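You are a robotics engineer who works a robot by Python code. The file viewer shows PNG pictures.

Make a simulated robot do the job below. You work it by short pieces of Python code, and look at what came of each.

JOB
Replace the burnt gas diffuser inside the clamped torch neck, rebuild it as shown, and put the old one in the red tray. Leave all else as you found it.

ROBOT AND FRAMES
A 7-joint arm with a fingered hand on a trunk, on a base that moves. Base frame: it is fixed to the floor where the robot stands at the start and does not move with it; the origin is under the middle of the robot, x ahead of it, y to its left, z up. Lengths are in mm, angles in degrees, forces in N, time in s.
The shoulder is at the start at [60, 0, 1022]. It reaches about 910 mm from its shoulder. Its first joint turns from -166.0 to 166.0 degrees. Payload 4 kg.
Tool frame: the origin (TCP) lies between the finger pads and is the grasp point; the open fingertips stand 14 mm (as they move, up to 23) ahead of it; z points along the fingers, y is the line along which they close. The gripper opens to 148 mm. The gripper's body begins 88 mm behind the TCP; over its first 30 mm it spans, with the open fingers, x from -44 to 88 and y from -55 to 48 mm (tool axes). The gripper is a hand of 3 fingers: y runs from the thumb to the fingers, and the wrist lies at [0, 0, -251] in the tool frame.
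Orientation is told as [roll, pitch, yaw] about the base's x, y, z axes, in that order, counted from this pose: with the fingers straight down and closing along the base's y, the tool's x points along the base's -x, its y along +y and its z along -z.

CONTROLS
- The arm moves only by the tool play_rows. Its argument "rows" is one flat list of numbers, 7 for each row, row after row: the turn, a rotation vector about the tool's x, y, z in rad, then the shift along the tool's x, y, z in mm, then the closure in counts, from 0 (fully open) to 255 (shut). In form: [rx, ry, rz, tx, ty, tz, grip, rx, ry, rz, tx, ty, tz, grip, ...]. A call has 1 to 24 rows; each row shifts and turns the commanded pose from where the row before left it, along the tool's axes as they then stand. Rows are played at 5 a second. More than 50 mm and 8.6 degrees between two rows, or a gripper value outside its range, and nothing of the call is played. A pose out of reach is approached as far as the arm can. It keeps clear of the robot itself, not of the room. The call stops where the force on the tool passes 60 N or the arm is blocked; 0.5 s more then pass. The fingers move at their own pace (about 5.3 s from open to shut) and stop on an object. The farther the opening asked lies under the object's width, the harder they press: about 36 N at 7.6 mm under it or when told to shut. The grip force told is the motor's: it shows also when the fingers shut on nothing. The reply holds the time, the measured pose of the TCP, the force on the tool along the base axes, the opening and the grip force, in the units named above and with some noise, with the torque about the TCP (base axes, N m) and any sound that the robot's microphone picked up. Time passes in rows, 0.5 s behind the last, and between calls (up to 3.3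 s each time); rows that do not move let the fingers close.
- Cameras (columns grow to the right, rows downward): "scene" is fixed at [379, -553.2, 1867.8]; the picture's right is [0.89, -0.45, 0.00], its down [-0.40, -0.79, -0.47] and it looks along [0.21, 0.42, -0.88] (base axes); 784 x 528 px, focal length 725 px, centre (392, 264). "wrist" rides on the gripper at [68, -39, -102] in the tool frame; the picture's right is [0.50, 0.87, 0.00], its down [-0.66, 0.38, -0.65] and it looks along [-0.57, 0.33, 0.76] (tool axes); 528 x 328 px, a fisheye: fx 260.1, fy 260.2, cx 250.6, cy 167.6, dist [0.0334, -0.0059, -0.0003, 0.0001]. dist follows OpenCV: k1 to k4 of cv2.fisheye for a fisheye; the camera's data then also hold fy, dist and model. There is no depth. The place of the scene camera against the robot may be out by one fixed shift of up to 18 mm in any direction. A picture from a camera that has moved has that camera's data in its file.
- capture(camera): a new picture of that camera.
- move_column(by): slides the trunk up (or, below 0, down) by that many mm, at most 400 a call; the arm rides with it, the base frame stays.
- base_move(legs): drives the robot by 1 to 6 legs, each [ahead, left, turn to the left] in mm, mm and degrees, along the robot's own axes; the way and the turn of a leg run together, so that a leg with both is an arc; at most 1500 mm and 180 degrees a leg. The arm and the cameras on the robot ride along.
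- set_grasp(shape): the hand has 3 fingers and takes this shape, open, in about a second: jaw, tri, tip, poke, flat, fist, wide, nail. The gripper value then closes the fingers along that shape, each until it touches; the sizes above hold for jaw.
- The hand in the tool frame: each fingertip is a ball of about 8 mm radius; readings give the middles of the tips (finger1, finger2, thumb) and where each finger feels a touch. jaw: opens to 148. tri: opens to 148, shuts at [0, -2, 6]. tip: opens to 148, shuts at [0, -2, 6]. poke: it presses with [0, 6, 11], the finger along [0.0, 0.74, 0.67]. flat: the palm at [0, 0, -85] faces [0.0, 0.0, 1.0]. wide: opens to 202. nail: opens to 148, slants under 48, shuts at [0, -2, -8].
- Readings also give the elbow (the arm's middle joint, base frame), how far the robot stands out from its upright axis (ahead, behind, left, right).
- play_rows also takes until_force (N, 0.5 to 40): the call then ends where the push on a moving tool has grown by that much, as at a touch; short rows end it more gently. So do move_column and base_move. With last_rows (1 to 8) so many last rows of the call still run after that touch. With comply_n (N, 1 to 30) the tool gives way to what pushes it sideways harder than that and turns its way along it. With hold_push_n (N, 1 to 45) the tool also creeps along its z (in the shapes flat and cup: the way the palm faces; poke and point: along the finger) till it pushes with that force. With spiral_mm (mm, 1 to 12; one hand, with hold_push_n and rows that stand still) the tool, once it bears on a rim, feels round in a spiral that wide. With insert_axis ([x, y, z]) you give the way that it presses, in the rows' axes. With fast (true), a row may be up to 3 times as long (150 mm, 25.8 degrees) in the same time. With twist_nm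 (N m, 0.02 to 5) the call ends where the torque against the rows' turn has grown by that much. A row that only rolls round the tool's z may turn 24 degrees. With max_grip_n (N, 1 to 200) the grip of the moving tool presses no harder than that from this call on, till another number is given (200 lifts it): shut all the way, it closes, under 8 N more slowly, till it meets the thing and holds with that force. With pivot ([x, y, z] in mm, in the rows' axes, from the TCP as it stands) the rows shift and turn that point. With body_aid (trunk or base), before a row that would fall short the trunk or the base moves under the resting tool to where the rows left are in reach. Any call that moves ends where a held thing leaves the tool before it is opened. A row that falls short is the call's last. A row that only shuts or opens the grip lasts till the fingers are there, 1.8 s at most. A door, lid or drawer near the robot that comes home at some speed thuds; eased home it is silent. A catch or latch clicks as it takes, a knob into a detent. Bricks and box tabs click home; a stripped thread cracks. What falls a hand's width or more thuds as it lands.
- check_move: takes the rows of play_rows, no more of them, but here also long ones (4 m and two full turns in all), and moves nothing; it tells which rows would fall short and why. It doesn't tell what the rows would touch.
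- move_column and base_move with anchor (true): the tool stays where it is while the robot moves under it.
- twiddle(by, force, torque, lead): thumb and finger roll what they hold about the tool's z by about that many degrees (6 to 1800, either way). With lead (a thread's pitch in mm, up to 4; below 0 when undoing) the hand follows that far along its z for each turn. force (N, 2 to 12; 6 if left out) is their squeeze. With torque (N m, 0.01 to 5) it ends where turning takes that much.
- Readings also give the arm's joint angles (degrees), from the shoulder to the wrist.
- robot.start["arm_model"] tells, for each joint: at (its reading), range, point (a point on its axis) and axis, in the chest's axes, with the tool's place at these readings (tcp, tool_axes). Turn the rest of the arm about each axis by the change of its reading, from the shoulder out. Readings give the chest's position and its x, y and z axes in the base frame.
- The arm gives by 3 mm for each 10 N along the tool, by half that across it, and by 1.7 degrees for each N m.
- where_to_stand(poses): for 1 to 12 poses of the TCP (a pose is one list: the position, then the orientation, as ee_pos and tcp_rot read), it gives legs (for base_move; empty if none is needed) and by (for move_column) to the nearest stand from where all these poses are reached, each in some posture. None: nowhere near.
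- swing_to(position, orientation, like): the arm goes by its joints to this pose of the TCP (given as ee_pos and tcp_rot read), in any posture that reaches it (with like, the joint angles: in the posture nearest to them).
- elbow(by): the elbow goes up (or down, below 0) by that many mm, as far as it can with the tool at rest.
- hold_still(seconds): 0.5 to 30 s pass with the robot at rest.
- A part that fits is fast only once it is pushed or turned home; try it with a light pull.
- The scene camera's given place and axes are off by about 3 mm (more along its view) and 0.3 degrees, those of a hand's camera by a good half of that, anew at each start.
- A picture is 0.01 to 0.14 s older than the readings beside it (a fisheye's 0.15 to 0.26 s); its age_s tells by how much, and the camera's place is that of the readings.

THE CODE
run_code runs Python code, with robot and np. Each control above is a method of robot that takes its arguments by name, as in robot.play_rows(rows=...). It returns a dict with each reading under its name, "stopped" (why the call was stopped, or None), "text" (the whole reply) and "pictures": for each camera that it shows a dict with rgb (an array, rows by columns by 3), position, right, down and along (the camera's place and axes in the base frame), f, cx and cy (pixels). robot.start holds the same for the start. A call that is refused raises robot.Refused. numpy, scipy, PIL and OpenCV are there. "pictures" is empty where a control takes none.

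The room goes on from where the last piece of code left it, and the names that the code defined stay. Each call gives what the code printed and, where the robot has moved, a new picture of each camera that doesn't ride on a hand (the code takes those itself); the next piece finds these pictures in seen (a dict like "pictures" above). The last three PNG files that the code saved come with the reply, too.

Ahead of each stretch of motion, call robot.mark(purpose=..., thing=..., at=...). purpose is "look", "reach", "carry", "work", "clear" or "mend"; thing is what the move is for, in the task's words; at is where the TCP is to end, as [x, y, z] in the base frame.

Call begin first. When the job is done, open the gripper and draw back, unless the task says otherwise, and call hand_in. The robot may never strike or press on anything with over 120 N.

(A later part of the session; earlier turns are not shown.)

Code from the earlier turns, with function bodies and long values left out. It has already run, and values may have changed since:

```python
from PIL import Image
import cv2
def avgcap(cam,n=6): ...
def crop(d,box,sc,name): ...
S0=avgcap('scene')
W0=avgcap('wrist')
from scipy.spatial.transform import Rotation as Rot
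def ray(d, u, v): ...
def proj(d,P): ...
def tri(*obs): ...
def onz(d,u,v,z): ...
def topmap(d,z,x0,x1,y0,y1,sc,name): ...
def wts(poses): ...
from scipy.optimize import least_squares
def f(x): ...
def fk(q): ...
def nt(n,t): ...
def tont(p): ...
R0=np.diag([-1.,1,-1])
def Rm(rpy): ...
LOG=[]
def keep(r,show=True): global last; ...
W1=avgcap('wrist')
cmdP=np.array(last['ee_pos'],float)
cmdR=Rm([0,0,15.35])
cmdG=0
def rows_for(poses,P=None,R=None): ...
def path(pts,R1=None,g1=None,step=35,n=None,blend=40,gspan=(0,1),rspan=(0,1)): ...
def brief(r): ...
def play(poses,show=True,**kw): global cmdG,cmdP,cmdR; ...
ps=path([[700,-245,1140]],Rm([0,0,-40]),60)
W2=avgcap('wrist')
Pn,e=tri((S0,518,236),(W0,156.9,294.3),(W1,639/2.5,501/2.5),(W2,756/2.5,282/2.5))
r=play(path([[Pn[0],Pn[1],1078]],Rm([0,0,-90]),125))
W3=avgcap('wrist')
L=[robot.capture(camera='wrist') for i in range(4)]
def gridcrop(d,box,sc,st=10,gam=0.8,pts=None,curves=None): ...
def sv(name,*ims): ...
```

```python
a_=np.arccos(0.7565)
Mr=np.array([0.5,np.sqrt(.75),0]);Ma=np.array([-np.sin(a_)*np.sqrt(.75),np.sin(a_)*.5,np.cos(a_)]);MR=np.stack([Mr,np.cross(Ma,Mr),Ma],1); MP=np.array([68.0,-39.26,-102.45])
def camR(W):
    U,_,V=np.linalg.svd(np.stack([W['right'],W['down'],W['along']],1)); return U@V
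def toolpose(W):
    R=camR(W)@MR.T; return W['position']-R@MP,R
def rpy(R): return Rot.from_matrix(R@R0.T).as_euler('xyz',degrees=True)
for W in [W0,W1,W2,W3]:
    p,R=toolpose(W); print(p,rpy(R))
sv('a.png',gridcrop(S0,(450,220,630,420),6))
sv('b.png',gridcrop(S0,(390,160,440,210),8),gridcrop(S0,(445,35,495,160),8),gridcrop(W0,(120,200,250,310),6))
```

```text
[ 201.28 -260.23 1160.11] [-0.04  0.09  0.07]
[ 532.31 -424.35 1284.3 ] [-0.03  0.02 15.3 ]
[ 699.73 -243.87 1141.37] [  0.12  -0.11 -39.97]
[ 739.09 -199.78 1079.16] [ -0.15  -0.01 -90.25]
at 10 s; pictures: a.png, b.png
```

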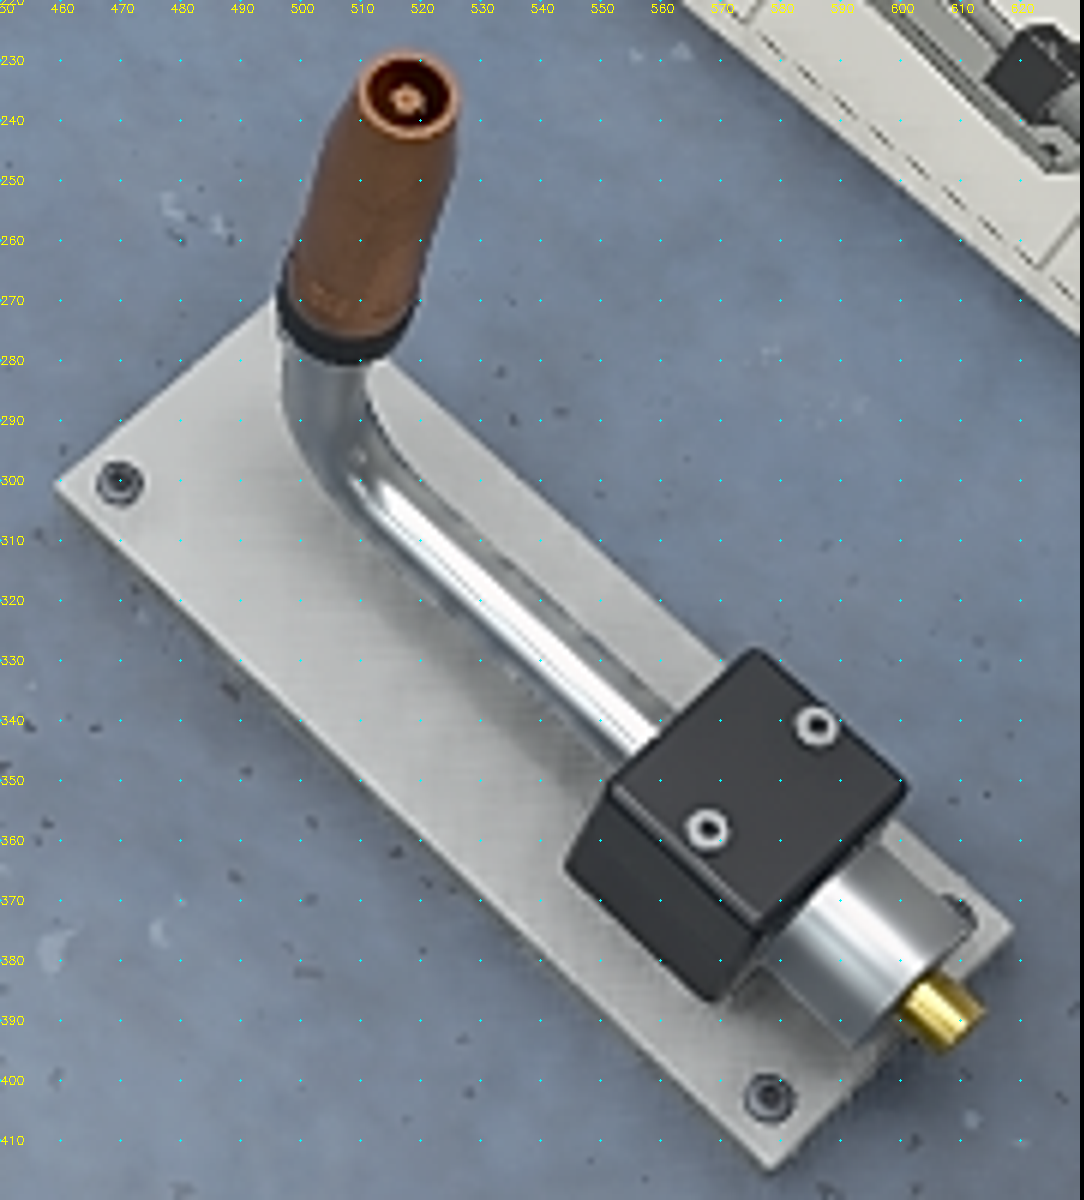

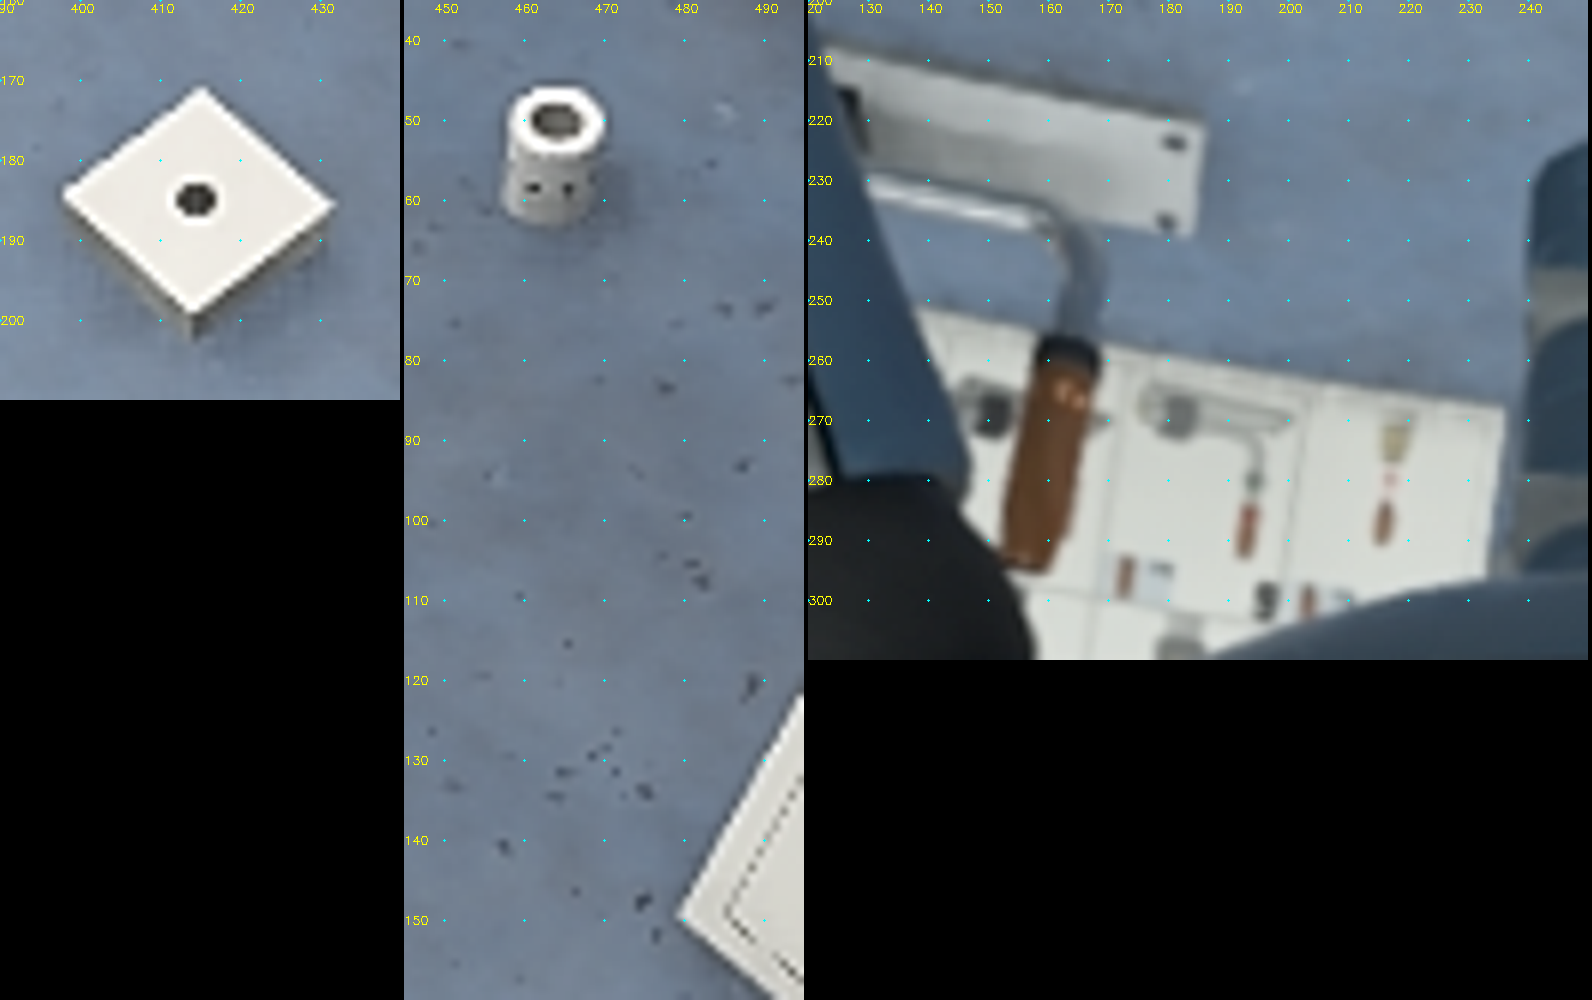

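```python
VIEWS={}
def addview(name,W,rr,yaw=None):
    p,R=toolpose(W); p=(p+np.array(rr['ee_pos']))/2
    R=Rot.from_matrix([R,Rm(rr['tcp_rot'])]).mean().as_matrix()
    if yaw is not None: R=Rot.from_matrix([R,Rm([0,0,yaw])]).mean().as_matrix()
    VIEWS[name]=dict(W=W,p=p,R=R)
addview('W0',W0,robot.start,0);addview('W1',W1,LOG[1],15.35);addview('W2',W2,LOG[3],-40.03);addview('W3',W3,LOG[4],-90.05)
OBS={
'S0':dict(sA=(469.9,300.2),sC=(578.4,402.6),cA=(458.7,300.7),cC=(578.2,415.0),cD=(619.3,374.6),k1=(567.9,358.1),k2=(586.1,340.8),noz=(518.0,235.7),tip=(517.7,236.7),hole=(414.5,184.9),dtop=(463.9,49.9),shL=(478.8,149.5),h1=(397.3,184.1),h2=(415.1,170.6),h3=(432.2,185.6),h4=(414.2,199.5)),
'W0':dict(sA=(181.0,223.9),sB=(179.6,237.0),cA=(186.4,220.8),cB=(184.5,239.4),noz=(156.1,294.0),shL=(236.3,267.6)),
'W1':dict(sA=(270.8,138.7),sC=(189.5,100.1),cA=(277.4,136.6),cC=(187.3,92.7),k1=(202.5,126.5),k2=(195.7,139.5),noz=(255.0,200.6),hole=(315.8,188.3),dtop=(301.3,247.1),shL=(284.7,210.6),h1=(315.2,180.3),h2=(325.4,186.5),h3=(316.4,195.6),h4=(305.8,190.2)),
'W2':dict(sA=(289.8,24.7),sB=(305.7,63.9),sC=(163.8,85.6),cA=(294.1,14.0),cB=(315.1,67.3),cC=(155.8,81.3),k1=(184.9,94.8),k2=(199.0,116.0),noz=(302.7,113.4),tip=(302.4,112.2),hole=(426.8,32.8),dtop=(488.3,133.8),shL=(424.2,102.5),h1=(434.7,18.4),h2=(438.2,41.3),h3=(418.5,47.4),h4=(414.6,24.3)),
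'W3':dict(sA=(223.9,18.2),sB=(277.9,32.0),cA=(217.0,6.6),cB=(290.0,25.1),cC=(188.3,160.2),cD=(241.7,171.0),k1=(203.9,159.0),k2=(232.3,164.4),noz=(240.1,127.2),tip=(240.2,125.5)),
}
def mkcam(W,pos,Rc):
    d=dict(W); d['position']=pos; d['right'],d['down'],d['along']=Rc.T; return d
def wcam(W,p,R,m=None):
    m=MOUNT if m is None else m
    return mkcam(W,p+R@(MP+m[:3]),R@MR@Rot.from_rotvec(np.radians(m[3:6])).as_matrix())
EXTRA=[]
def BA(verbose=True):
    global MOUNT,PTS,CAM,POSE,SC
    names=sorted({k for o in OBS.values() for k in o}); names=[n for n in names if sum(n in o for o in OBS.values())>1]; vs=[v for v in OBS if v!='S0']
    raw={v:VIEWS[v]['W'] for v in vs}; raw['S0']=S0
    P0=np.array([tri(*[(raw[v],*OBS[v][n]) for v in OBS if n in OBS[v]])[0] for n in names])
    def unpack(x):
        m=x[:6];s=x[6:12];dv=x[12:12+6*len(vs)].reshape(-1,6);P=dict(zip(names,x[12+6*len(vs):].reshape(-1,3)))
        C={'S0':mkcam(S0,S0['position']+s[:3],camR(S0)@Rot.from_rotvec(np.radians(s[3:])).as_matrix())};T={}
        for v,d in zip(vs,dv):
            V=VIEWS[v];T[v]=(V['p']+d[:3],Rot.from_rotvec(np.radians(d[3:])).as_matrix()@V['R']);C[v]=wcam(V['W'],*T[v],m)
        return m,s,dv,P,C,T
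    def f(x):
        m,s,dv,P,C,T=unpack(x)
        r=[m/[1.8,1.8,2.2,.2,.2,.2],s/[10,10,10,.3,.3,.3],(dv/[.35,.35,.35,.06,.06,.06]).ravel()]
        for v in OBS:
            ns=[n for n in OBS[v] if n in P]; r.append(((proj(C[v],[P[n] for n in ns])-np.array([OBS[v][n] for n in ns]))/0.22).ravel())
        for e in EXTRA: r.append(np.ravel(e(m,P,C,T)))
        return np.concatenate(r)
    x0=np.r_[np.zeros(12+6*len(vs)),P0.ravel()]; res=least_squares(f,x0,loss='soft_l1',f_scale=2)
    MOUNT,s,dv,PTS,CAM,POSE=unpack(res.x); SC=CAM['S0']; sd=np.sqrt(np.diag(np.linalg.inv(res.jac.T@res.jac)))
    if verbose:
        print('mount',MOUNT,'sd',sd[:6]);print('scene',s)
        for v,d in zip(vs,dv): print(v,d)
        for v in OBS:
            e={n:np.linalg.norm(proj(CAM[v],PTS[n])[0]-OBS[v][n]) for n in OBS[v] if n in PTS};k=max(e,key=e.get); print(v,'rms %.2f worst %s %.2f'%(np.sqrt(np.mean(np.square(list(e.values())))),k,e[k]))
        for i,n in enumerate(names): print(n,PTS[n],sd[12+6*len(vs)+3*i:][:3])
BA()
```

```text
mount [ 0.51 -0.04 -0.45 -0.1  -0.07  0.07] sd [0.76 0.76 2.19 0.07 0.09 0.1 ]
scene [ -3.03  -4.09 -13.03   0.11   0.01  -0.  ]
W0 [ 0.   -0.2  -0.14 -0.    0.03 -0.06]
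W1 [-0.26  0.32 -0.03  0.11  0.03  0.01]
W2 [ 0.26 -0.48  0.32 -0.14  0.   -0.04]
W3 [-0.    0.35 -0.1   0.02  0.    0.08]
S0 rms 1.65 worst h4 6.46
W0 rms 0.33 worst cB 0.52
W1 rms 4.95 worst h2 11.55
W2 rms 1.37 worst h1 4.91
W3 rms 0.21 worst k2 0.35
cA [ 681.27 -179.05  856.83] [0.7  0.7  2.49]
cB [ 767.51 -155.53  858.  ] [0.77 0.77 2.66]
cC [ 742.76 -410.04  859.13] [0.59 0.59 2.53]
cD [ 828.99 -387.07  859.92] [0.68 0.67 2.54]
dtop [933.66 254.2  872.54] [2.31 3.19 3.43]
h1 [713.01  90.99 797.33] [ 6.1  11.53 18.72]
h2 [735.67  70.78 849.31] [2.6  5.66 8.31]
h3 [725.11  -8.3  913.92] [1.69 2.26 3.92]
h4 [688.1  -35.63 936.78] [1.26 2.64 4.48]
hole [718.55  38.17 859.8 ] [1.32 2.18 3.61]
k1 [ 752.44 -346.03  919.86] [0.54 0.53 2.41]
k2 [ 789.16 -335.96  919.79] [0.57 0.56 2.42]
noz [ 735.11 -205.81 1050.35] [0.6  0.6  2.29]
sA [ 695.44 -187.55  861.14] [0.68 0.68 2.48]
sB [ 759.37 -170.51  860.32] [0.74 0.74 2.62]
sC [ 751.93 -395.83  862.87] [0.64 0.58 2.57]
shL [854.94  59.41 850.53] [1.43 1.64 2.86]
tip [ 735.08 -205.83 1048.28] [0.61 0.61 2.3 ]
at 10 s; pictures: none, as the robot has not moved
```

```python
OBS['W1'].update(h4=(315.2,180.3),h1=(325.4,186.5),h2=(316.4,195.6),h3=(305.8,190.2))
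EXTRA.append(lambda m,P,C,T:[(P[a][2]-P[b][2])/0.15 for a,b in [('cA','cB'),('cA','cC'),('cA','cD'),('sA','sB'),('sA','sC'),('k1','k2'),('h1','h2'),('h1','h3'),('h1','h4'),('h1','hole')]])
BA()
def circ(c,r,n=60,R=None):
    a=np.linspace(0,2*np.pi,n); X=np.stack([r*np.cos(a),r*np.sin(a),0*a],1)
    return np.array(c)+(X if R is None else X@R.T)
ax=PTS['noz'][:2]; zt=PTS['noz'][2]
prof=[(zt,11),(zt,9),(zt-25,15),(zt-88,15),(zt-88,16.5),(zt-98,16.5)]
sv('a.png',*[gridcrop(CAM[v],b,sc,curves=[proj(CAM[v],circ([*ax,z],r)) for z,r in prof]) for v,b,sc in [('W3',(210,45,275,150),7),('W2',(270,55,320,130),8),('S0',(490,220,535,290),8),('W0',(145,250,175,300),10)]])
```

```text
mount [-0.09 -0.18 -0.4  -0.03 -0.03  0.08] sd [0.75 0.76 2.18 0.07 0.09 0.1 ]
scene [ -5.34  -4.19 -11.21   0.11   0.08  -0.01]
W0 [ 0.08 -0.21  0.01  0.   -0.02 -0.05]
W1 [-0.3   0.3   0.1   0.11  0.03 -0.  ]
W2 [ 0.25 -0.41  0.15 -0.1   0.01 -0.06]
W3 [-0.02  0.31 -0.25  0.06  0.02  0.16]
S0 rms 0.15 worst cA 0.38
W0 rms 0.35 worst cB 0.51
W1 rms 0.45 worst h4 1.38
W2 rms 0.30 worst cC 1.09
W3 rms 0.25 worst cC 0.45
cA [ 680.92 -179.18  857.73] [0.7  0.7  2.45]
cB [ 767.3  -155.45  857.74] [0.72 0.77 2.46]
cC [ 742.98 -410.32  857.74] [0.58 0.58 2.45]
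cD [ 829.7  -387.49  857.78] [0.66 0.66 2.46]
dtop [934.92 256.25 870.93] [2.2  2.99 3.33]
h1 [693.88  53.46 858.5 ] [1.16 1.78 3.05]
h2 [733.35  64.8  858.52] [1.23 1.83 3.05]
h3 [744.38  24.73 858.5 ] [1.2  1.67 3.05]
h4 [704.78  13.82 858.49] [1.11 1.6  3.05]
hole [718.8   39.22 858.5 ] [1.17 1.73 3.05]
k1 [ 752.51 -346.15  919.09] [0.54 0.52 2.38]
k2 [ 789.26 -336.05  919.08] [0.56 0.54 2.38]
noz [ 734.84 -205.96 1050.54] [0.59 0.59 2.28]
sA [ 695.23 -187.56  861.02] [0.67 0.68 2.44]
sB [ 758.92 -170.45  861.  ] [0.71 0.73 2.45]
sC [ 752.32 -396.05  861.04] [0.58 0.57 2.45]
shL [855.26  59.95 849.9 ] [1.41 1.64 2.83]
tip [ 734.79 -205.95 1048.55] [0.6  0.6  2.29]
at 10 s; pictures: a.png
```

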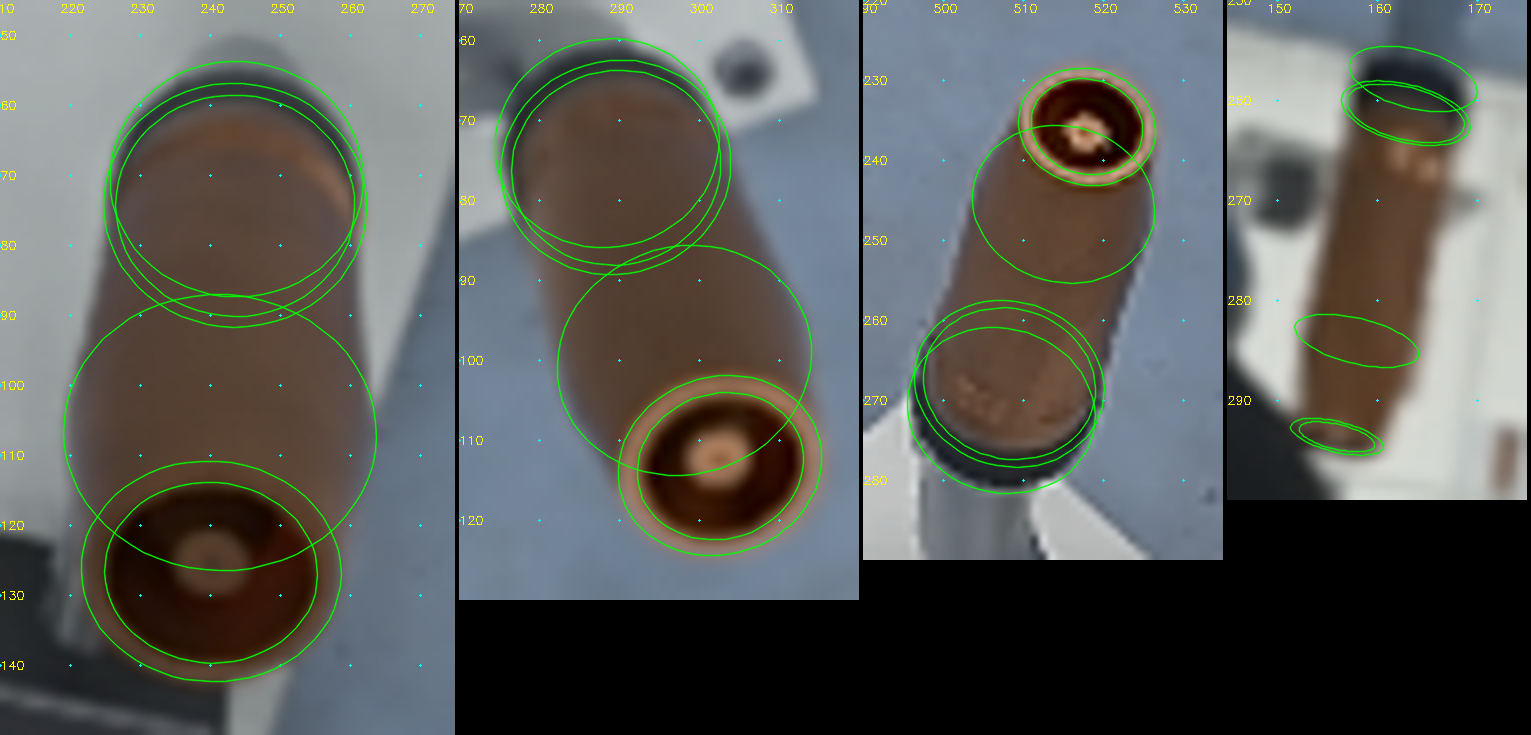

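```python
off=((POSE['W3'][0]-cmdP)+(POSE['W2'][0]-[700,-245,1140]))/2; print(off)
cmdP=cmdP+off
AX=np.array([734.8,-206.0]); RW=Rm([0,0,-90])
def G(mm): return int(round(255*(1-mm/148.)))
def at(xy,z): return np.array([xy[0],xy[1],z],float)
def still(n,g=None): return [(cmdP.copy(),cmdR,cmdG if g is None else g)]*n
robot.mark(purpose='reach',thing='nozzle',at=[734.8,-206,1018])
r=play(path([at(AX,1058),at(AX,1018)],RW,G(38),n=8))
W4=avgcap('wrist'); addview('W4',W4,r,-90); crop(W4,(0,0,528,328),2.5,'w.png'); print(toolpose(W4)[0])
C=wcam(W4,cmdP,cmdR)
prof=[(zt,10.8),(zt,8.8),(zt-22,14.5),(zt-84,14.5)]
ft=[cmdP+cmdR@np.array(t) for t in r['fingertips']]
def sph(C,c,rad):
    v=c-C['position'];D=np.linalg.norm(v);v=v/D;a=np.cross(v,[0.3,0.5,0.8]);a/=np.linalg.norm(a)
    return proj(C,circ(c-v*rad**2/D,rad*np.sqrt(1-(rad/D)**2),R=np.stack([a,np.cross(v,a),v],1)))
sv('a.png',gridcrop(C,(160,70,350,310),5,curves=[proj(C,circ([*AX,z],r_)) for z,r_ in prof]+[sph(C,t,8) for t in ft]))
```

```text
[-0.39  1.16  0.75]
t: 12.4 | ee_pos: [734.2, -205.3, 1016.7] | tcp_rot: [-0.1, 0.0, -90.2] | force: [0.7, 0.3, -0.3] | wrist_torque: [0.02, -0.02, -0.01] | opening: 37.6 | grasp_force: 0.0 | fingertips: [[23.2, 13.9, 6.2], [-22.2, 12.7, 5.7], [0.4, -26.5, 6.2]] | joint angles: [-7.0, 20.3, -25.8, 112.7, 11.4, 49.6, -9.5] | joints allow a turn about the tool's z of: [220.0, -180.0]
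  cmd [ 734.8 -206.  1018. ] meas-cmd [-0.6  0.7 -1.3]
[ 734.23 -205.54 1017.98]
at 12 s; pictures: scene, w.png, a.png
```

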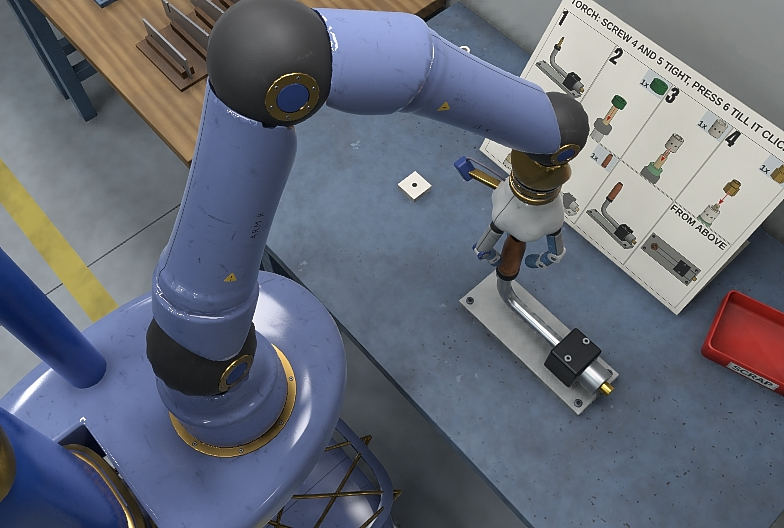

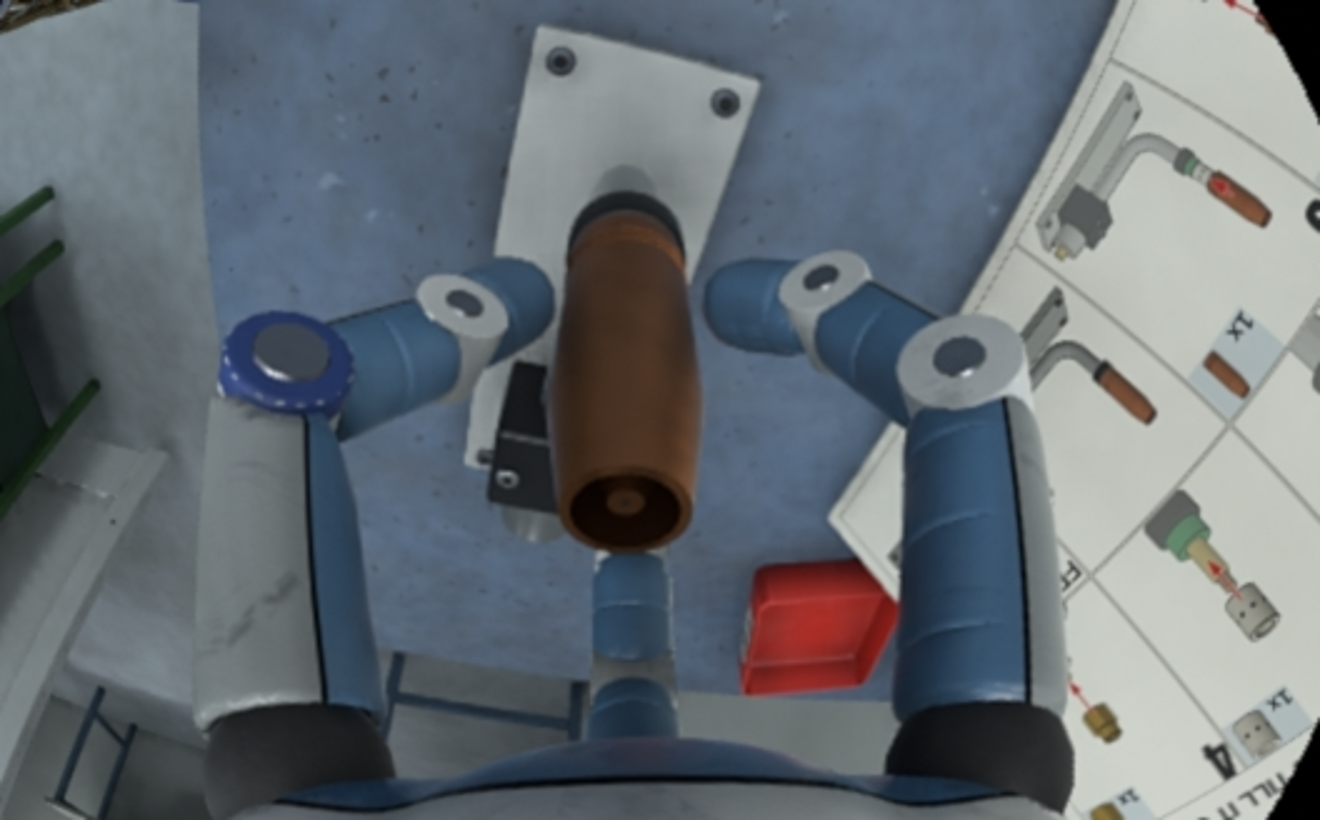

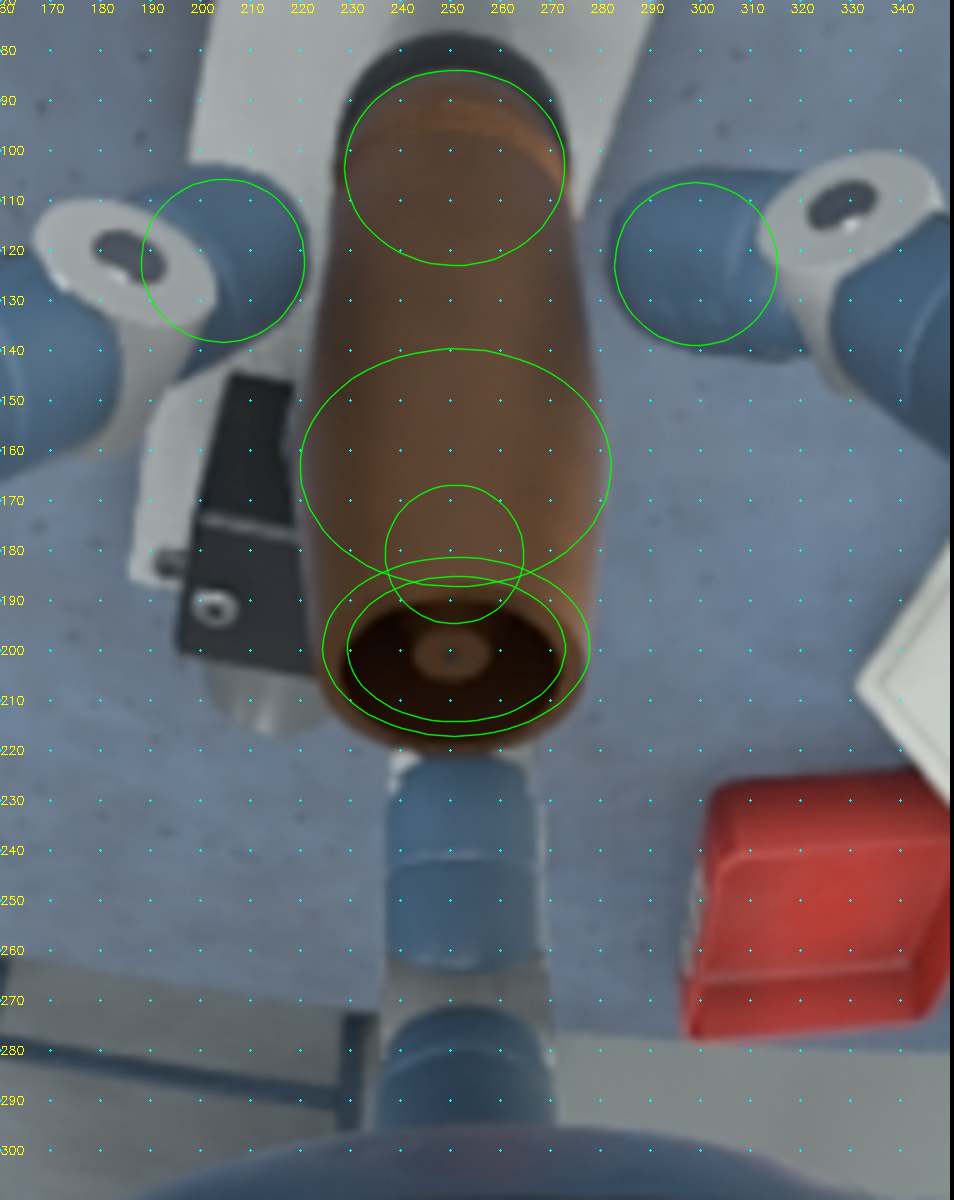

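```python
def ortho(C,c,h,res):
    a=np.arange(-h,h+1e-6,res); X,Y=np.meshgrid(a,a)
    uv=proj(C,np.stack([c[0]+X.ravel(),c[1]+Y.ravel(),np.full(X.size,c[2])],1)).reshape(*X.shape,2).astype(np.float32)-0.5
    return cv2.remap(C['rgb'].astype(np.float32).mean(2),uv[...,0],uv[...,1],cv2.INTER_CUBIC)
def track(C,n,ref,h=8,srch=6,res=0.25):
    P=PTS[n]; T=ortho(CAM[ref],onz(CAM[ref],*OBS[ref][n],P[2]),h,res); I=ortho(C,P,h+srch,res)
    M=cv2.matchTemplate(I,T,cv2.TM_CCOEFF_NORMED); _,mx,_,(i,j)=cv2.minMaxLoc(M)
    if not(0<i<M.shape[1]-1 and 0<j<M.shape[0]-1): return None,0
    di=(M[j,i-1]-M[j,i+1])/(2*(M[j,i-1]-2*M[j,i]+M[j,i+1]));dj=(M[j-1,i]-M[j+1,i])/(2*(M[j-1,i]-2*M[j,i]+M[j+1,i]))
    return tuple(proj(C,P+[(i+di)*res-srch,(j+dj)*res-srch,0])[0]),mx
def autoobs(v,names,ref,thr=0.9):
    V=VIEWS[v];C=wcam(V['W'],V['p'],V['R']);o=OBS.setdefault(v,{})
    for n in names:
        uv,q=track(C,n,ref,h=5.5 if n[0]=='k' else 8)
        print(n,None if uv is None else np.round(uv,1),round(q,2),end='; ')
        if q>thr: o[n]=uv
    print()
autoobs('W4',['sA','sB','cA','cB','k1'],'W3')
from scipy.ndimage import map_coordinates,gaussian_filter1d
def edgepts(C,c,r,sign,a0=0,a1=360,n=48,w=3,ch=(1,0,0)):
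    """edge points near the projected circle; sign +1: brighter outside"""
    a=np.radians(np.linspace(a0,a1,n,endpoint=False)); P=np.array(c)+np.stack([r*np.cos(a),r*np.sin(a),0*a],1)
    uv=proj(C,P); tg=proj(C,np.array(c)+np.stack([r*np.cos(a+.01),r*np.sin(a+.01),0*a],1))-uv; nr=np.stack([tg[:,1],-tg[:,0]],1);nr/=np.linalg.norm(nr,axis=1)[:,None]
    nr*=np.sign(((uv-proj(C,c))*nr).sum(1))[:,None]
    I=C['rgb'].astype(float)@np.array(ch,float); s=np.arange(-w,w+.01,.05); out=[]
    for p,q in zip(uv,nr):
        pr=map_coordinates(I,[p[1]+s*q[1]-.5,p[0]+s*q[0]-.5],order=1); d=gaussian_filter1d(pr,10,order=1,mode='nearest'); d=np.abs(d) if sign==0 else d*sign; out.append(p+q*s[np.argmax(d)])
    return np.array(out)
def fitcirc(C,c,r,sign,fixr=False,it=3,**kw):
    c=np.array(c,float)
    for k in range(it):
        E=edgepts(C,c,r,sign,**kw); Q=np.array([onz(C,*e,c[2])[:2] for e in E])
        f=least_squares(lambda x:np.linalg.norm(Q-x[:2],axis=1)-(r if fixr else x[2]),[*c[:2],r],loss='cauchy',f_scale=.15); c[:2]=f.x[:2]
        if not fixr: r=f.x[2]
    return c,r,float(np.median(np.abs(f.fun))),E
OBS['W4']['noz']=(250.0,205.0);OBS['W4']['tip']=(250.1,200.9)
CAM['W4']=wcam(W4,cmdP,cmdR)
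for v in ['S0','W2','W3','W4']:
    C=CAM[v]; c,r_,e,E=fitcirc(C,onz(C,*OBS[v]['noz'],zt),8.8,1,w=1.5 if v=='S0' else 2); c2,r2,e2,E=fitcirc(C,onz(C,*OBS[v]['tip'],zt-2),3.2,-1,w=1.5)
    print(v,proj(C,c),r_,e,proj(C,c2),r2,e2); OBS[v]['noz']=tuple(proj(C,c)[0]);OBS[v]['tip']=tuple(proj(C,c2)[0])
del OBS['W1']['h4'],OBS['W2']['cC']
BA();print(POSE['W4'][0],rpy(POSE['W4'][1]), 'noz in tool',POSE['W4'][1].T@(PTS['noz']-POSE['W4'][0]))
```

```text
sA [224.2  24.7] 0.99; sB [290.1  41.4] 0.99; cA [215.3   8.3] 0.93; cB [304.5  32.6] 0.99; k1 [202.7 191.7] 0.94; 
S0 [[518.08 235.64]] 8.566791397048922 0.1292901392561978 [[517.91 236.67]] 3.2444878329508424 0.11728074828280755
W2 [[302.96 113.56]] 8.542070183660435 0.049733869043063095 [[302.53 112.3 ]] 3.2695525951500426 0.04762055783660357
W3 [[240.11 127.54]] 8.825194153581041 0.06078700044472107 [[240.21 125.45]] 3.139085785057055 0.06278061919359423
W4 [[250.19 205.24]] 9.137645039233504 0.02963321174783129 [[250.31 201.  ]] 3.12846863606711 0.030929930744657108
mount [-0.21 -0.19 -0.44 -0.08 -0.01  0.1 ] sd [0.68 0.74 2.18 0.07 0.09 0.09]
scene [ -6.63  -3.08 -12.18   0.14   0.18  -0.05]
W0 [ 0.12 -0.23  0.09 -0.   -0.05 -0.07]
W1 [-0.3   0.36  0.17  0.1   0.02  0.02]
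W2 [ 0.14 -0.45  0.05 -0.05  0.04 -0.05]
W3 [-0.32  0.19 -0.02  0.12  0.03  0.21]
W4 [ 0.36  0.1  -0.29 -0.05 -0.01 -0.02]
S0 rms 0.15 worst cA 0.36
W0 rms 0.33 worst cB 0.53
W1 rms 0.28 worst h2 0.64
W2 rms 0.15 worst shL 0.28
W3 rms 0.25 worst cA 0.51
W4 rms 0.42 worst cA 1.01
cA [ 680.76 -178.88  858.97] [0.63 0.63 2.39]
cB [ 766.82 -155.49  858.99] [0.65 0.68 2.39]
cC [ 742.97 -410.15  859.01] [0.54 0.54 2.39]
cD [ 829.52 -387.02  859.01] [0.61 0.62 2.39]
dtop [934.25 255.28 872.65] [2.15 2.87 3.26]
h1 [693.49  52.2  860.97] [1.12 1.68 2.99]
h2 [732.81  63.55 860.99] [1.19 1.73 2.99]
h3 [743.79  23.61 860.97] [1.16 1.57 2.99]
h4 [704.62  12.78 860.97] [1.07 1.5  2.99]
hole [718.31  38.04 860.97] [1.13 1.62 2.99]
k1 [ 752.51 -345.71  919.88] [0.47 0.47 2.32]
k2 [ 789.09 -335.66  919.89] [0.51 0.5  2.33]
noz [ 734.45 -205.93 1051.82] [0.56 0.53 2.24]
sA [ 695.25 -187.65  862.24] [0.61 0.6  2.38]
sB [ 758.71 -170.45  862.22] [0.62 0.64 2.39]
sC [ 752.17 -395.5   862.23] [0.53 0.52 2.39]
shL [854.86  59.53 851.38] [1.36 1.52 2.75]
tip [ 734.45 -205.9  1049.57] [0.56 0.53 2.25]
[ 734.57 -205.32 1017.05] [ -0.04  -0.03 -90.1 ] noz in tool [ -0.63  -0.15 -34.77]
at 12 s; pictures: none, as the robot has not moved
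```

```python
cmdP=POSE['W4'][0].copy(); AX=PTS['noz'][:2].copy()
p=at(AX,cmdP[2])
r=play([(p,RW,G(31)),(p,RW,255),(p,RW,255),(p,RW,255),(p,RW,255)])
W5=avgcap('wrist'); addview('W5',W5,r,-90); print(toolpose(W5)[0]); crop(W5,(130,40,380,280),4,'w.png')
C=wcam(W5,cmdP,cmdR); print(fitcirc(C,PTS['noz'],8.9,1,w=2)[:3])
```

```text
t: 14.0 | ee_pos: [733.8, -205.8, 1016.3] | tcp_rot: [-0.1, 0.0, -90.2] | force: [-1.9, 2.0, -0.1] | mean force: [-0.53, 1.24, 0.11] | wrist_torque: [0.02, 0.02, -0.02] | opening: 31.8 | grasp_force: 36.1 | fingertips: [[16.0, 9.1, 3.0], [-16.2, 9.4, 4.4], [0.1, -20.1, 3.2]] | touch: [[11.6, 6.7, 2.5], [-12.0, 7.1, 4.1], [-0.4, -14.8, 4.6]] | joint angles: [-6.9, 20.3, -25.8, 112.8, 11.5, 49.4, -9.6] | joints allow a turn about the tool's z of: [220.0, -180.0]
  cmd [ 734.45 -205.93 1017.05] meas-cmd [-0.65  0.13 -0.75]
[ 734.51 -206.78 1016.71]
(array([ 734.96, -207.08, 1051.82]), np.float64(8.950083112824187), 0.03740337798966209)
at 14 s; pictures: scene, w.png
```

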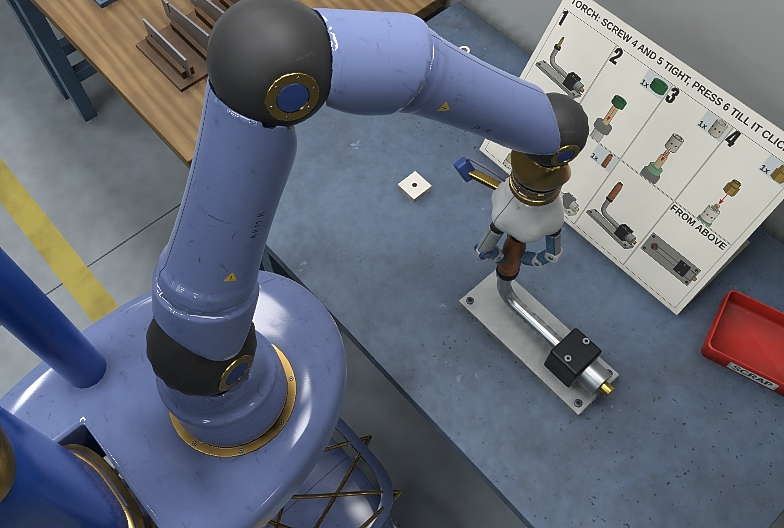

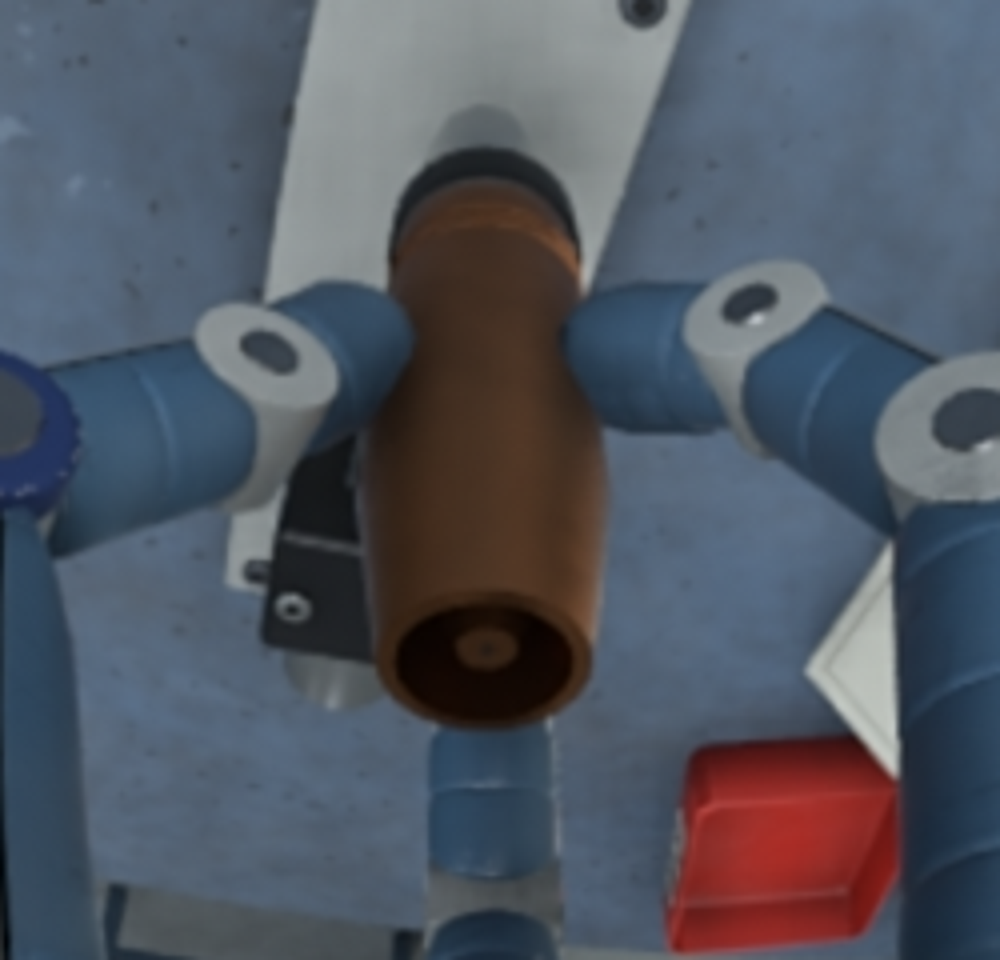

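```python
ZN_GRIP=cmdP[2]
robot.mark(purpose='work',thing='nozzle',at=[*AX.tolist(),1115])
r=play([(at(AX,ZN_GRIP+d),RW,255) for d in [2,4,6,8,10,13,16]])
W6=avgcap('wrist'); crop(W6,(130,40,380,280),4,'w.png')
C=wcam(W6,cmdP,cmdR); print(fitcirc(C,PTS['noz']+[0,0,16],8.9,1,w=3)[:3])
```

```text
t: 15.8 | ee_pos: [735.5, -206.2, 1035.7] | tcp_rot: [0.0, 0.1, -90.2] | force: [0.0, 0.5, -3.8] | wrist_torque: [0.03, 0.04, 0.0] | opening: 31.8 | grasp_force: 35.7 | fingertips: [[16.0, 9.1, 3.0], [-16.2, 9.4, 4.4], [0.1, -20.1, 3.2]] | touch: [[11.3, 6.8, 2.5], [-12.6, 6.6, 3.8], [0.6, -15.4, 4.0]] | joint angles: [-7.3, 18.5, -26.2, 111.3, 10.3, 52.5, -8.6] | joints allow a turn about the tool's z of: [230.0, -180.0]
  cmd [ 734.45 -205.93 1033.05] meas-cmd [ 1.05 -0.27  2.65]
(array([ 735.48, -207.08, 1067.82]), np.float64(8.852171634972699), 0.05358115184797807)
at 16 s; pictures: scene, w.png
```

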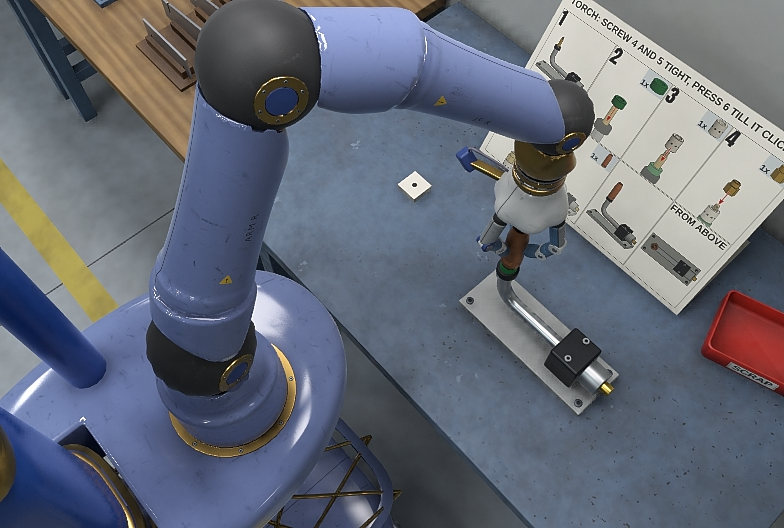

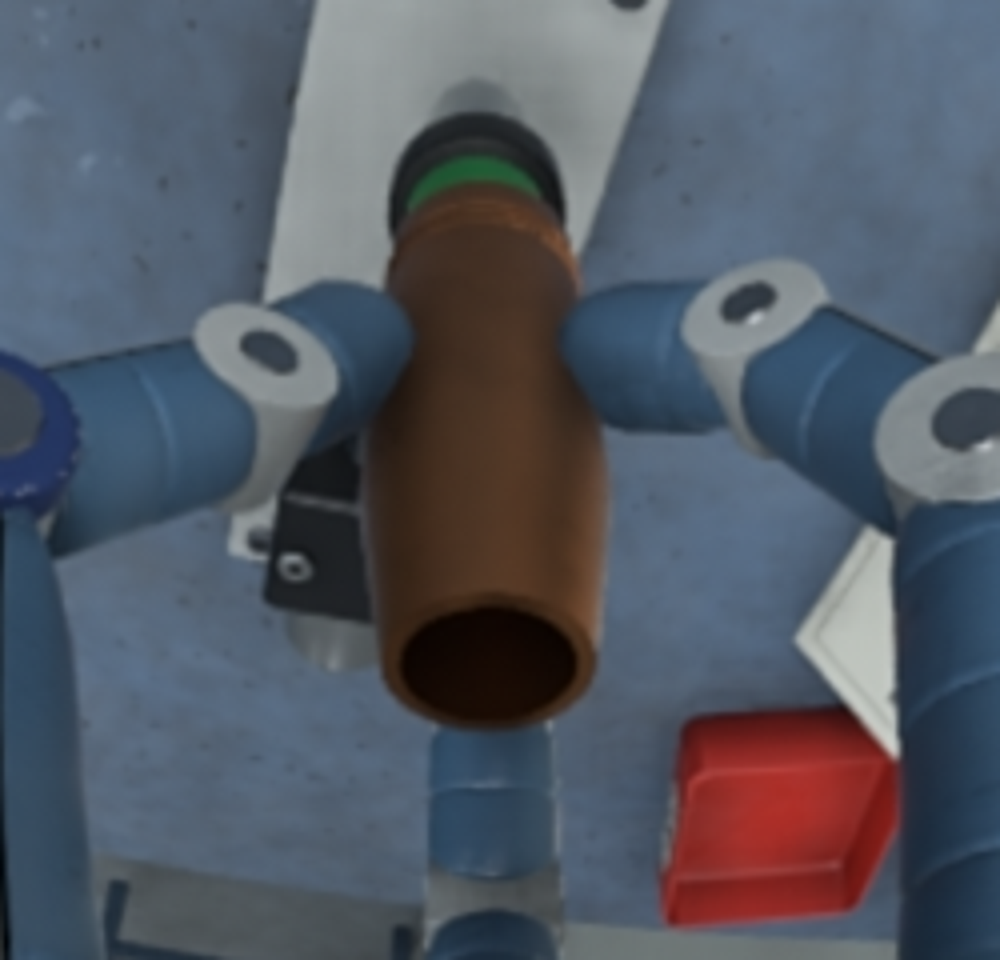

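```python
PN=nt(660,-20); RN=Rm([0,0,-102]); print(PN)
r=play([(at(AX,ZN_GRIP+d),RW,255) for d in [22,30,40,52,66,80,92,100]])
W7=avgcap('wrist'); addview('W7',W7,r,-90); S7=avgcap('scene')
sv('a.png',gridcrop(W7,(170,10,330,240),4),gridcrop(S7,(470,160,570,300),7))
```

```text
[642.15 153.74]
t: 17.7 | ee_pos: [733.2, -207.7, 1118.3] | tcp_rot: [0.0, 0.0, -90.2] | force: [-0.7, -0.2, -1.3] | wrist_torque: [0.01, 0.01, 0.03] | opening: 31.9 | grasp_force: 35.5 | fingertips: [[16.0, 9.1, 3.0], [-16.2, 9.4, 4.4], [0.1, -20.1, 3.2]] | touch: [[11.9, 7.4, 2.6], [-12.1, 7.3, 3.8], [0.3, -15.1, 3.7]] | joint angles: [-8.6, 12.0, -27.1, 103.6, 6.0, 65.8, -5.0] | joints allow a turn about the tool's z of: [230.0, -170.0] | heard: pop
  cmd [ 734.45 -205.93 1117.05] meas-cmd [-1.25 -1.77  1.25]
at 18 s; pictures: scene, a.png
```

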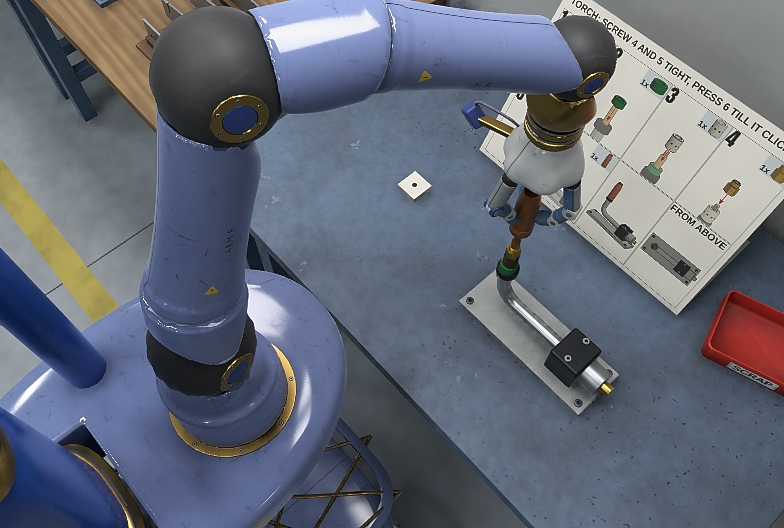

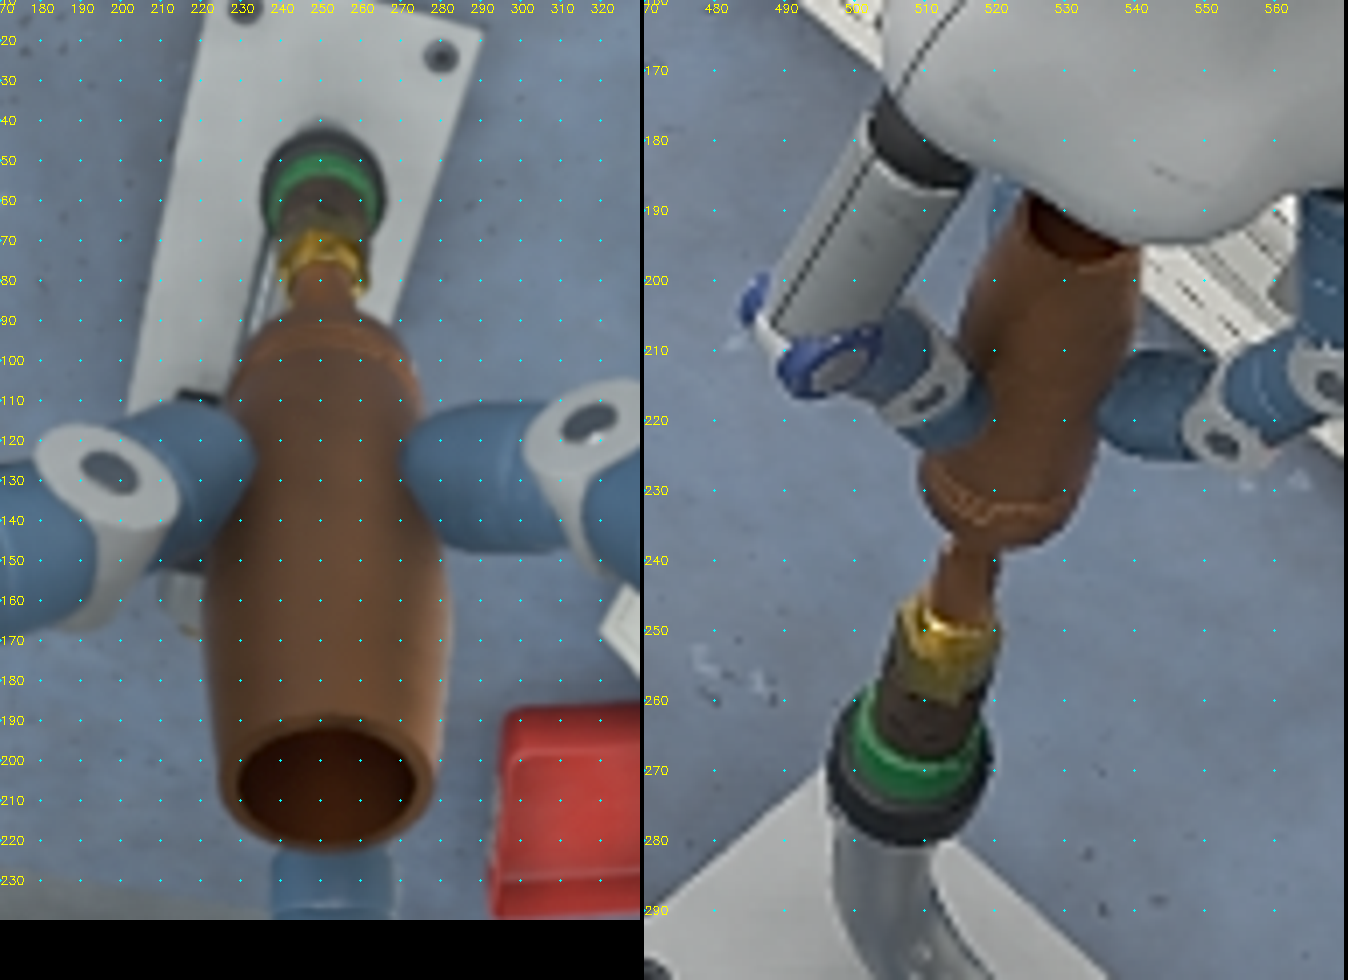

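```python
robot.mark(purpose='carry',thing='nozzle',at=[*PN.tolist(),901])
cmdP=VIEWS['W7']['p'].copy(); cmdR=Rm([-0.03,0,-90.18])
r=play(path([at(AX+0.15*(PN-AX),1118),at(PN,985),at(PN,909)],RN,255,step=40,blend=60))
print(toolpose(avgcap('wrist',1))[0])
r=play([(at(PN,909-d),RN,255) for d in np.arange(1.5,16,1.5)],until_force=3)
W8=avgcap('wrist'); addview('W8',W8,r); print(toolpose(W8)[0])
sv('w.png',gridcrop(W8,(0,0,528,328),2.5,st=50))
```

```text
t: 20.9 | ee_pos: [640.9, 156.5, 908.1] | tcp_rot: [-0.1, -0.1, -101.8] | force: [0.2, -0.2, -0.9] | wrist_torque: [0.01, -0.03, 0.0] | opening: 32.1 | grasp_force: 36.0 | fingertips: [[15.2, 8.7, 3.2], [-16.2, 9.4, 4.4], [0.0, -19.8, 2.6]] | touch: [[11.7, 6.9, 3.6], [-12.7, 6.8, 3.6], [-0.4, -14.9, 2.4]] | joint angles: [-42.9, 40.8, -12.3, 99.2, 12.2, 41.5, 51.4] | joints allow a turn about the tool's z of: [160.0, -280.0]
  cmd [642.15 153.74 909.  ] meas-cmd [-1.25  2.76 -0.9 ]
[641.05 154.8  907.97]
STOPPED stopped in row 10: the force on the tool changed by as much as was asked; the commanded pose now lies on the row's line, as far along as the tool got
t: 23.5 | ee_pos: [643.2, 155.5, 895.7] | tcp_rot: [-0.1, -0.1, -101.8] | force: [-1.1, -0.5, -0.7] | wrist_torque: [-0.01, 0.02, 0.04] | opening: 32.2 | grasp_force: 36.0 | fingertips: [[16.9, 9.5, 3.3], [-16.9, 9.3, 2.6], [0.0, -19.8, 2.6]] | touch: [[11.3, 7.1, 2.8], [-12.3, 7.2, 3.5], [-0.7, -15.2, 2.8]] | joint angles: [-42.6, 42.1, -11.9, 99.3, 12.5, 39.9, 51.0] | joints allow a turn about the tool's z of: [160.0, -280.0] | stopped in row 10: the force on the tool changed by as much as was asked; the commanded pose now lies on the row's line, as far along as the tool got
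  cmd [642.15 153.74 894.  ] meas-cmd [1.05 1.76 1.7 ]
[642.48 155.29 895.78]
at 24 s; pictures: scene, w.png
```

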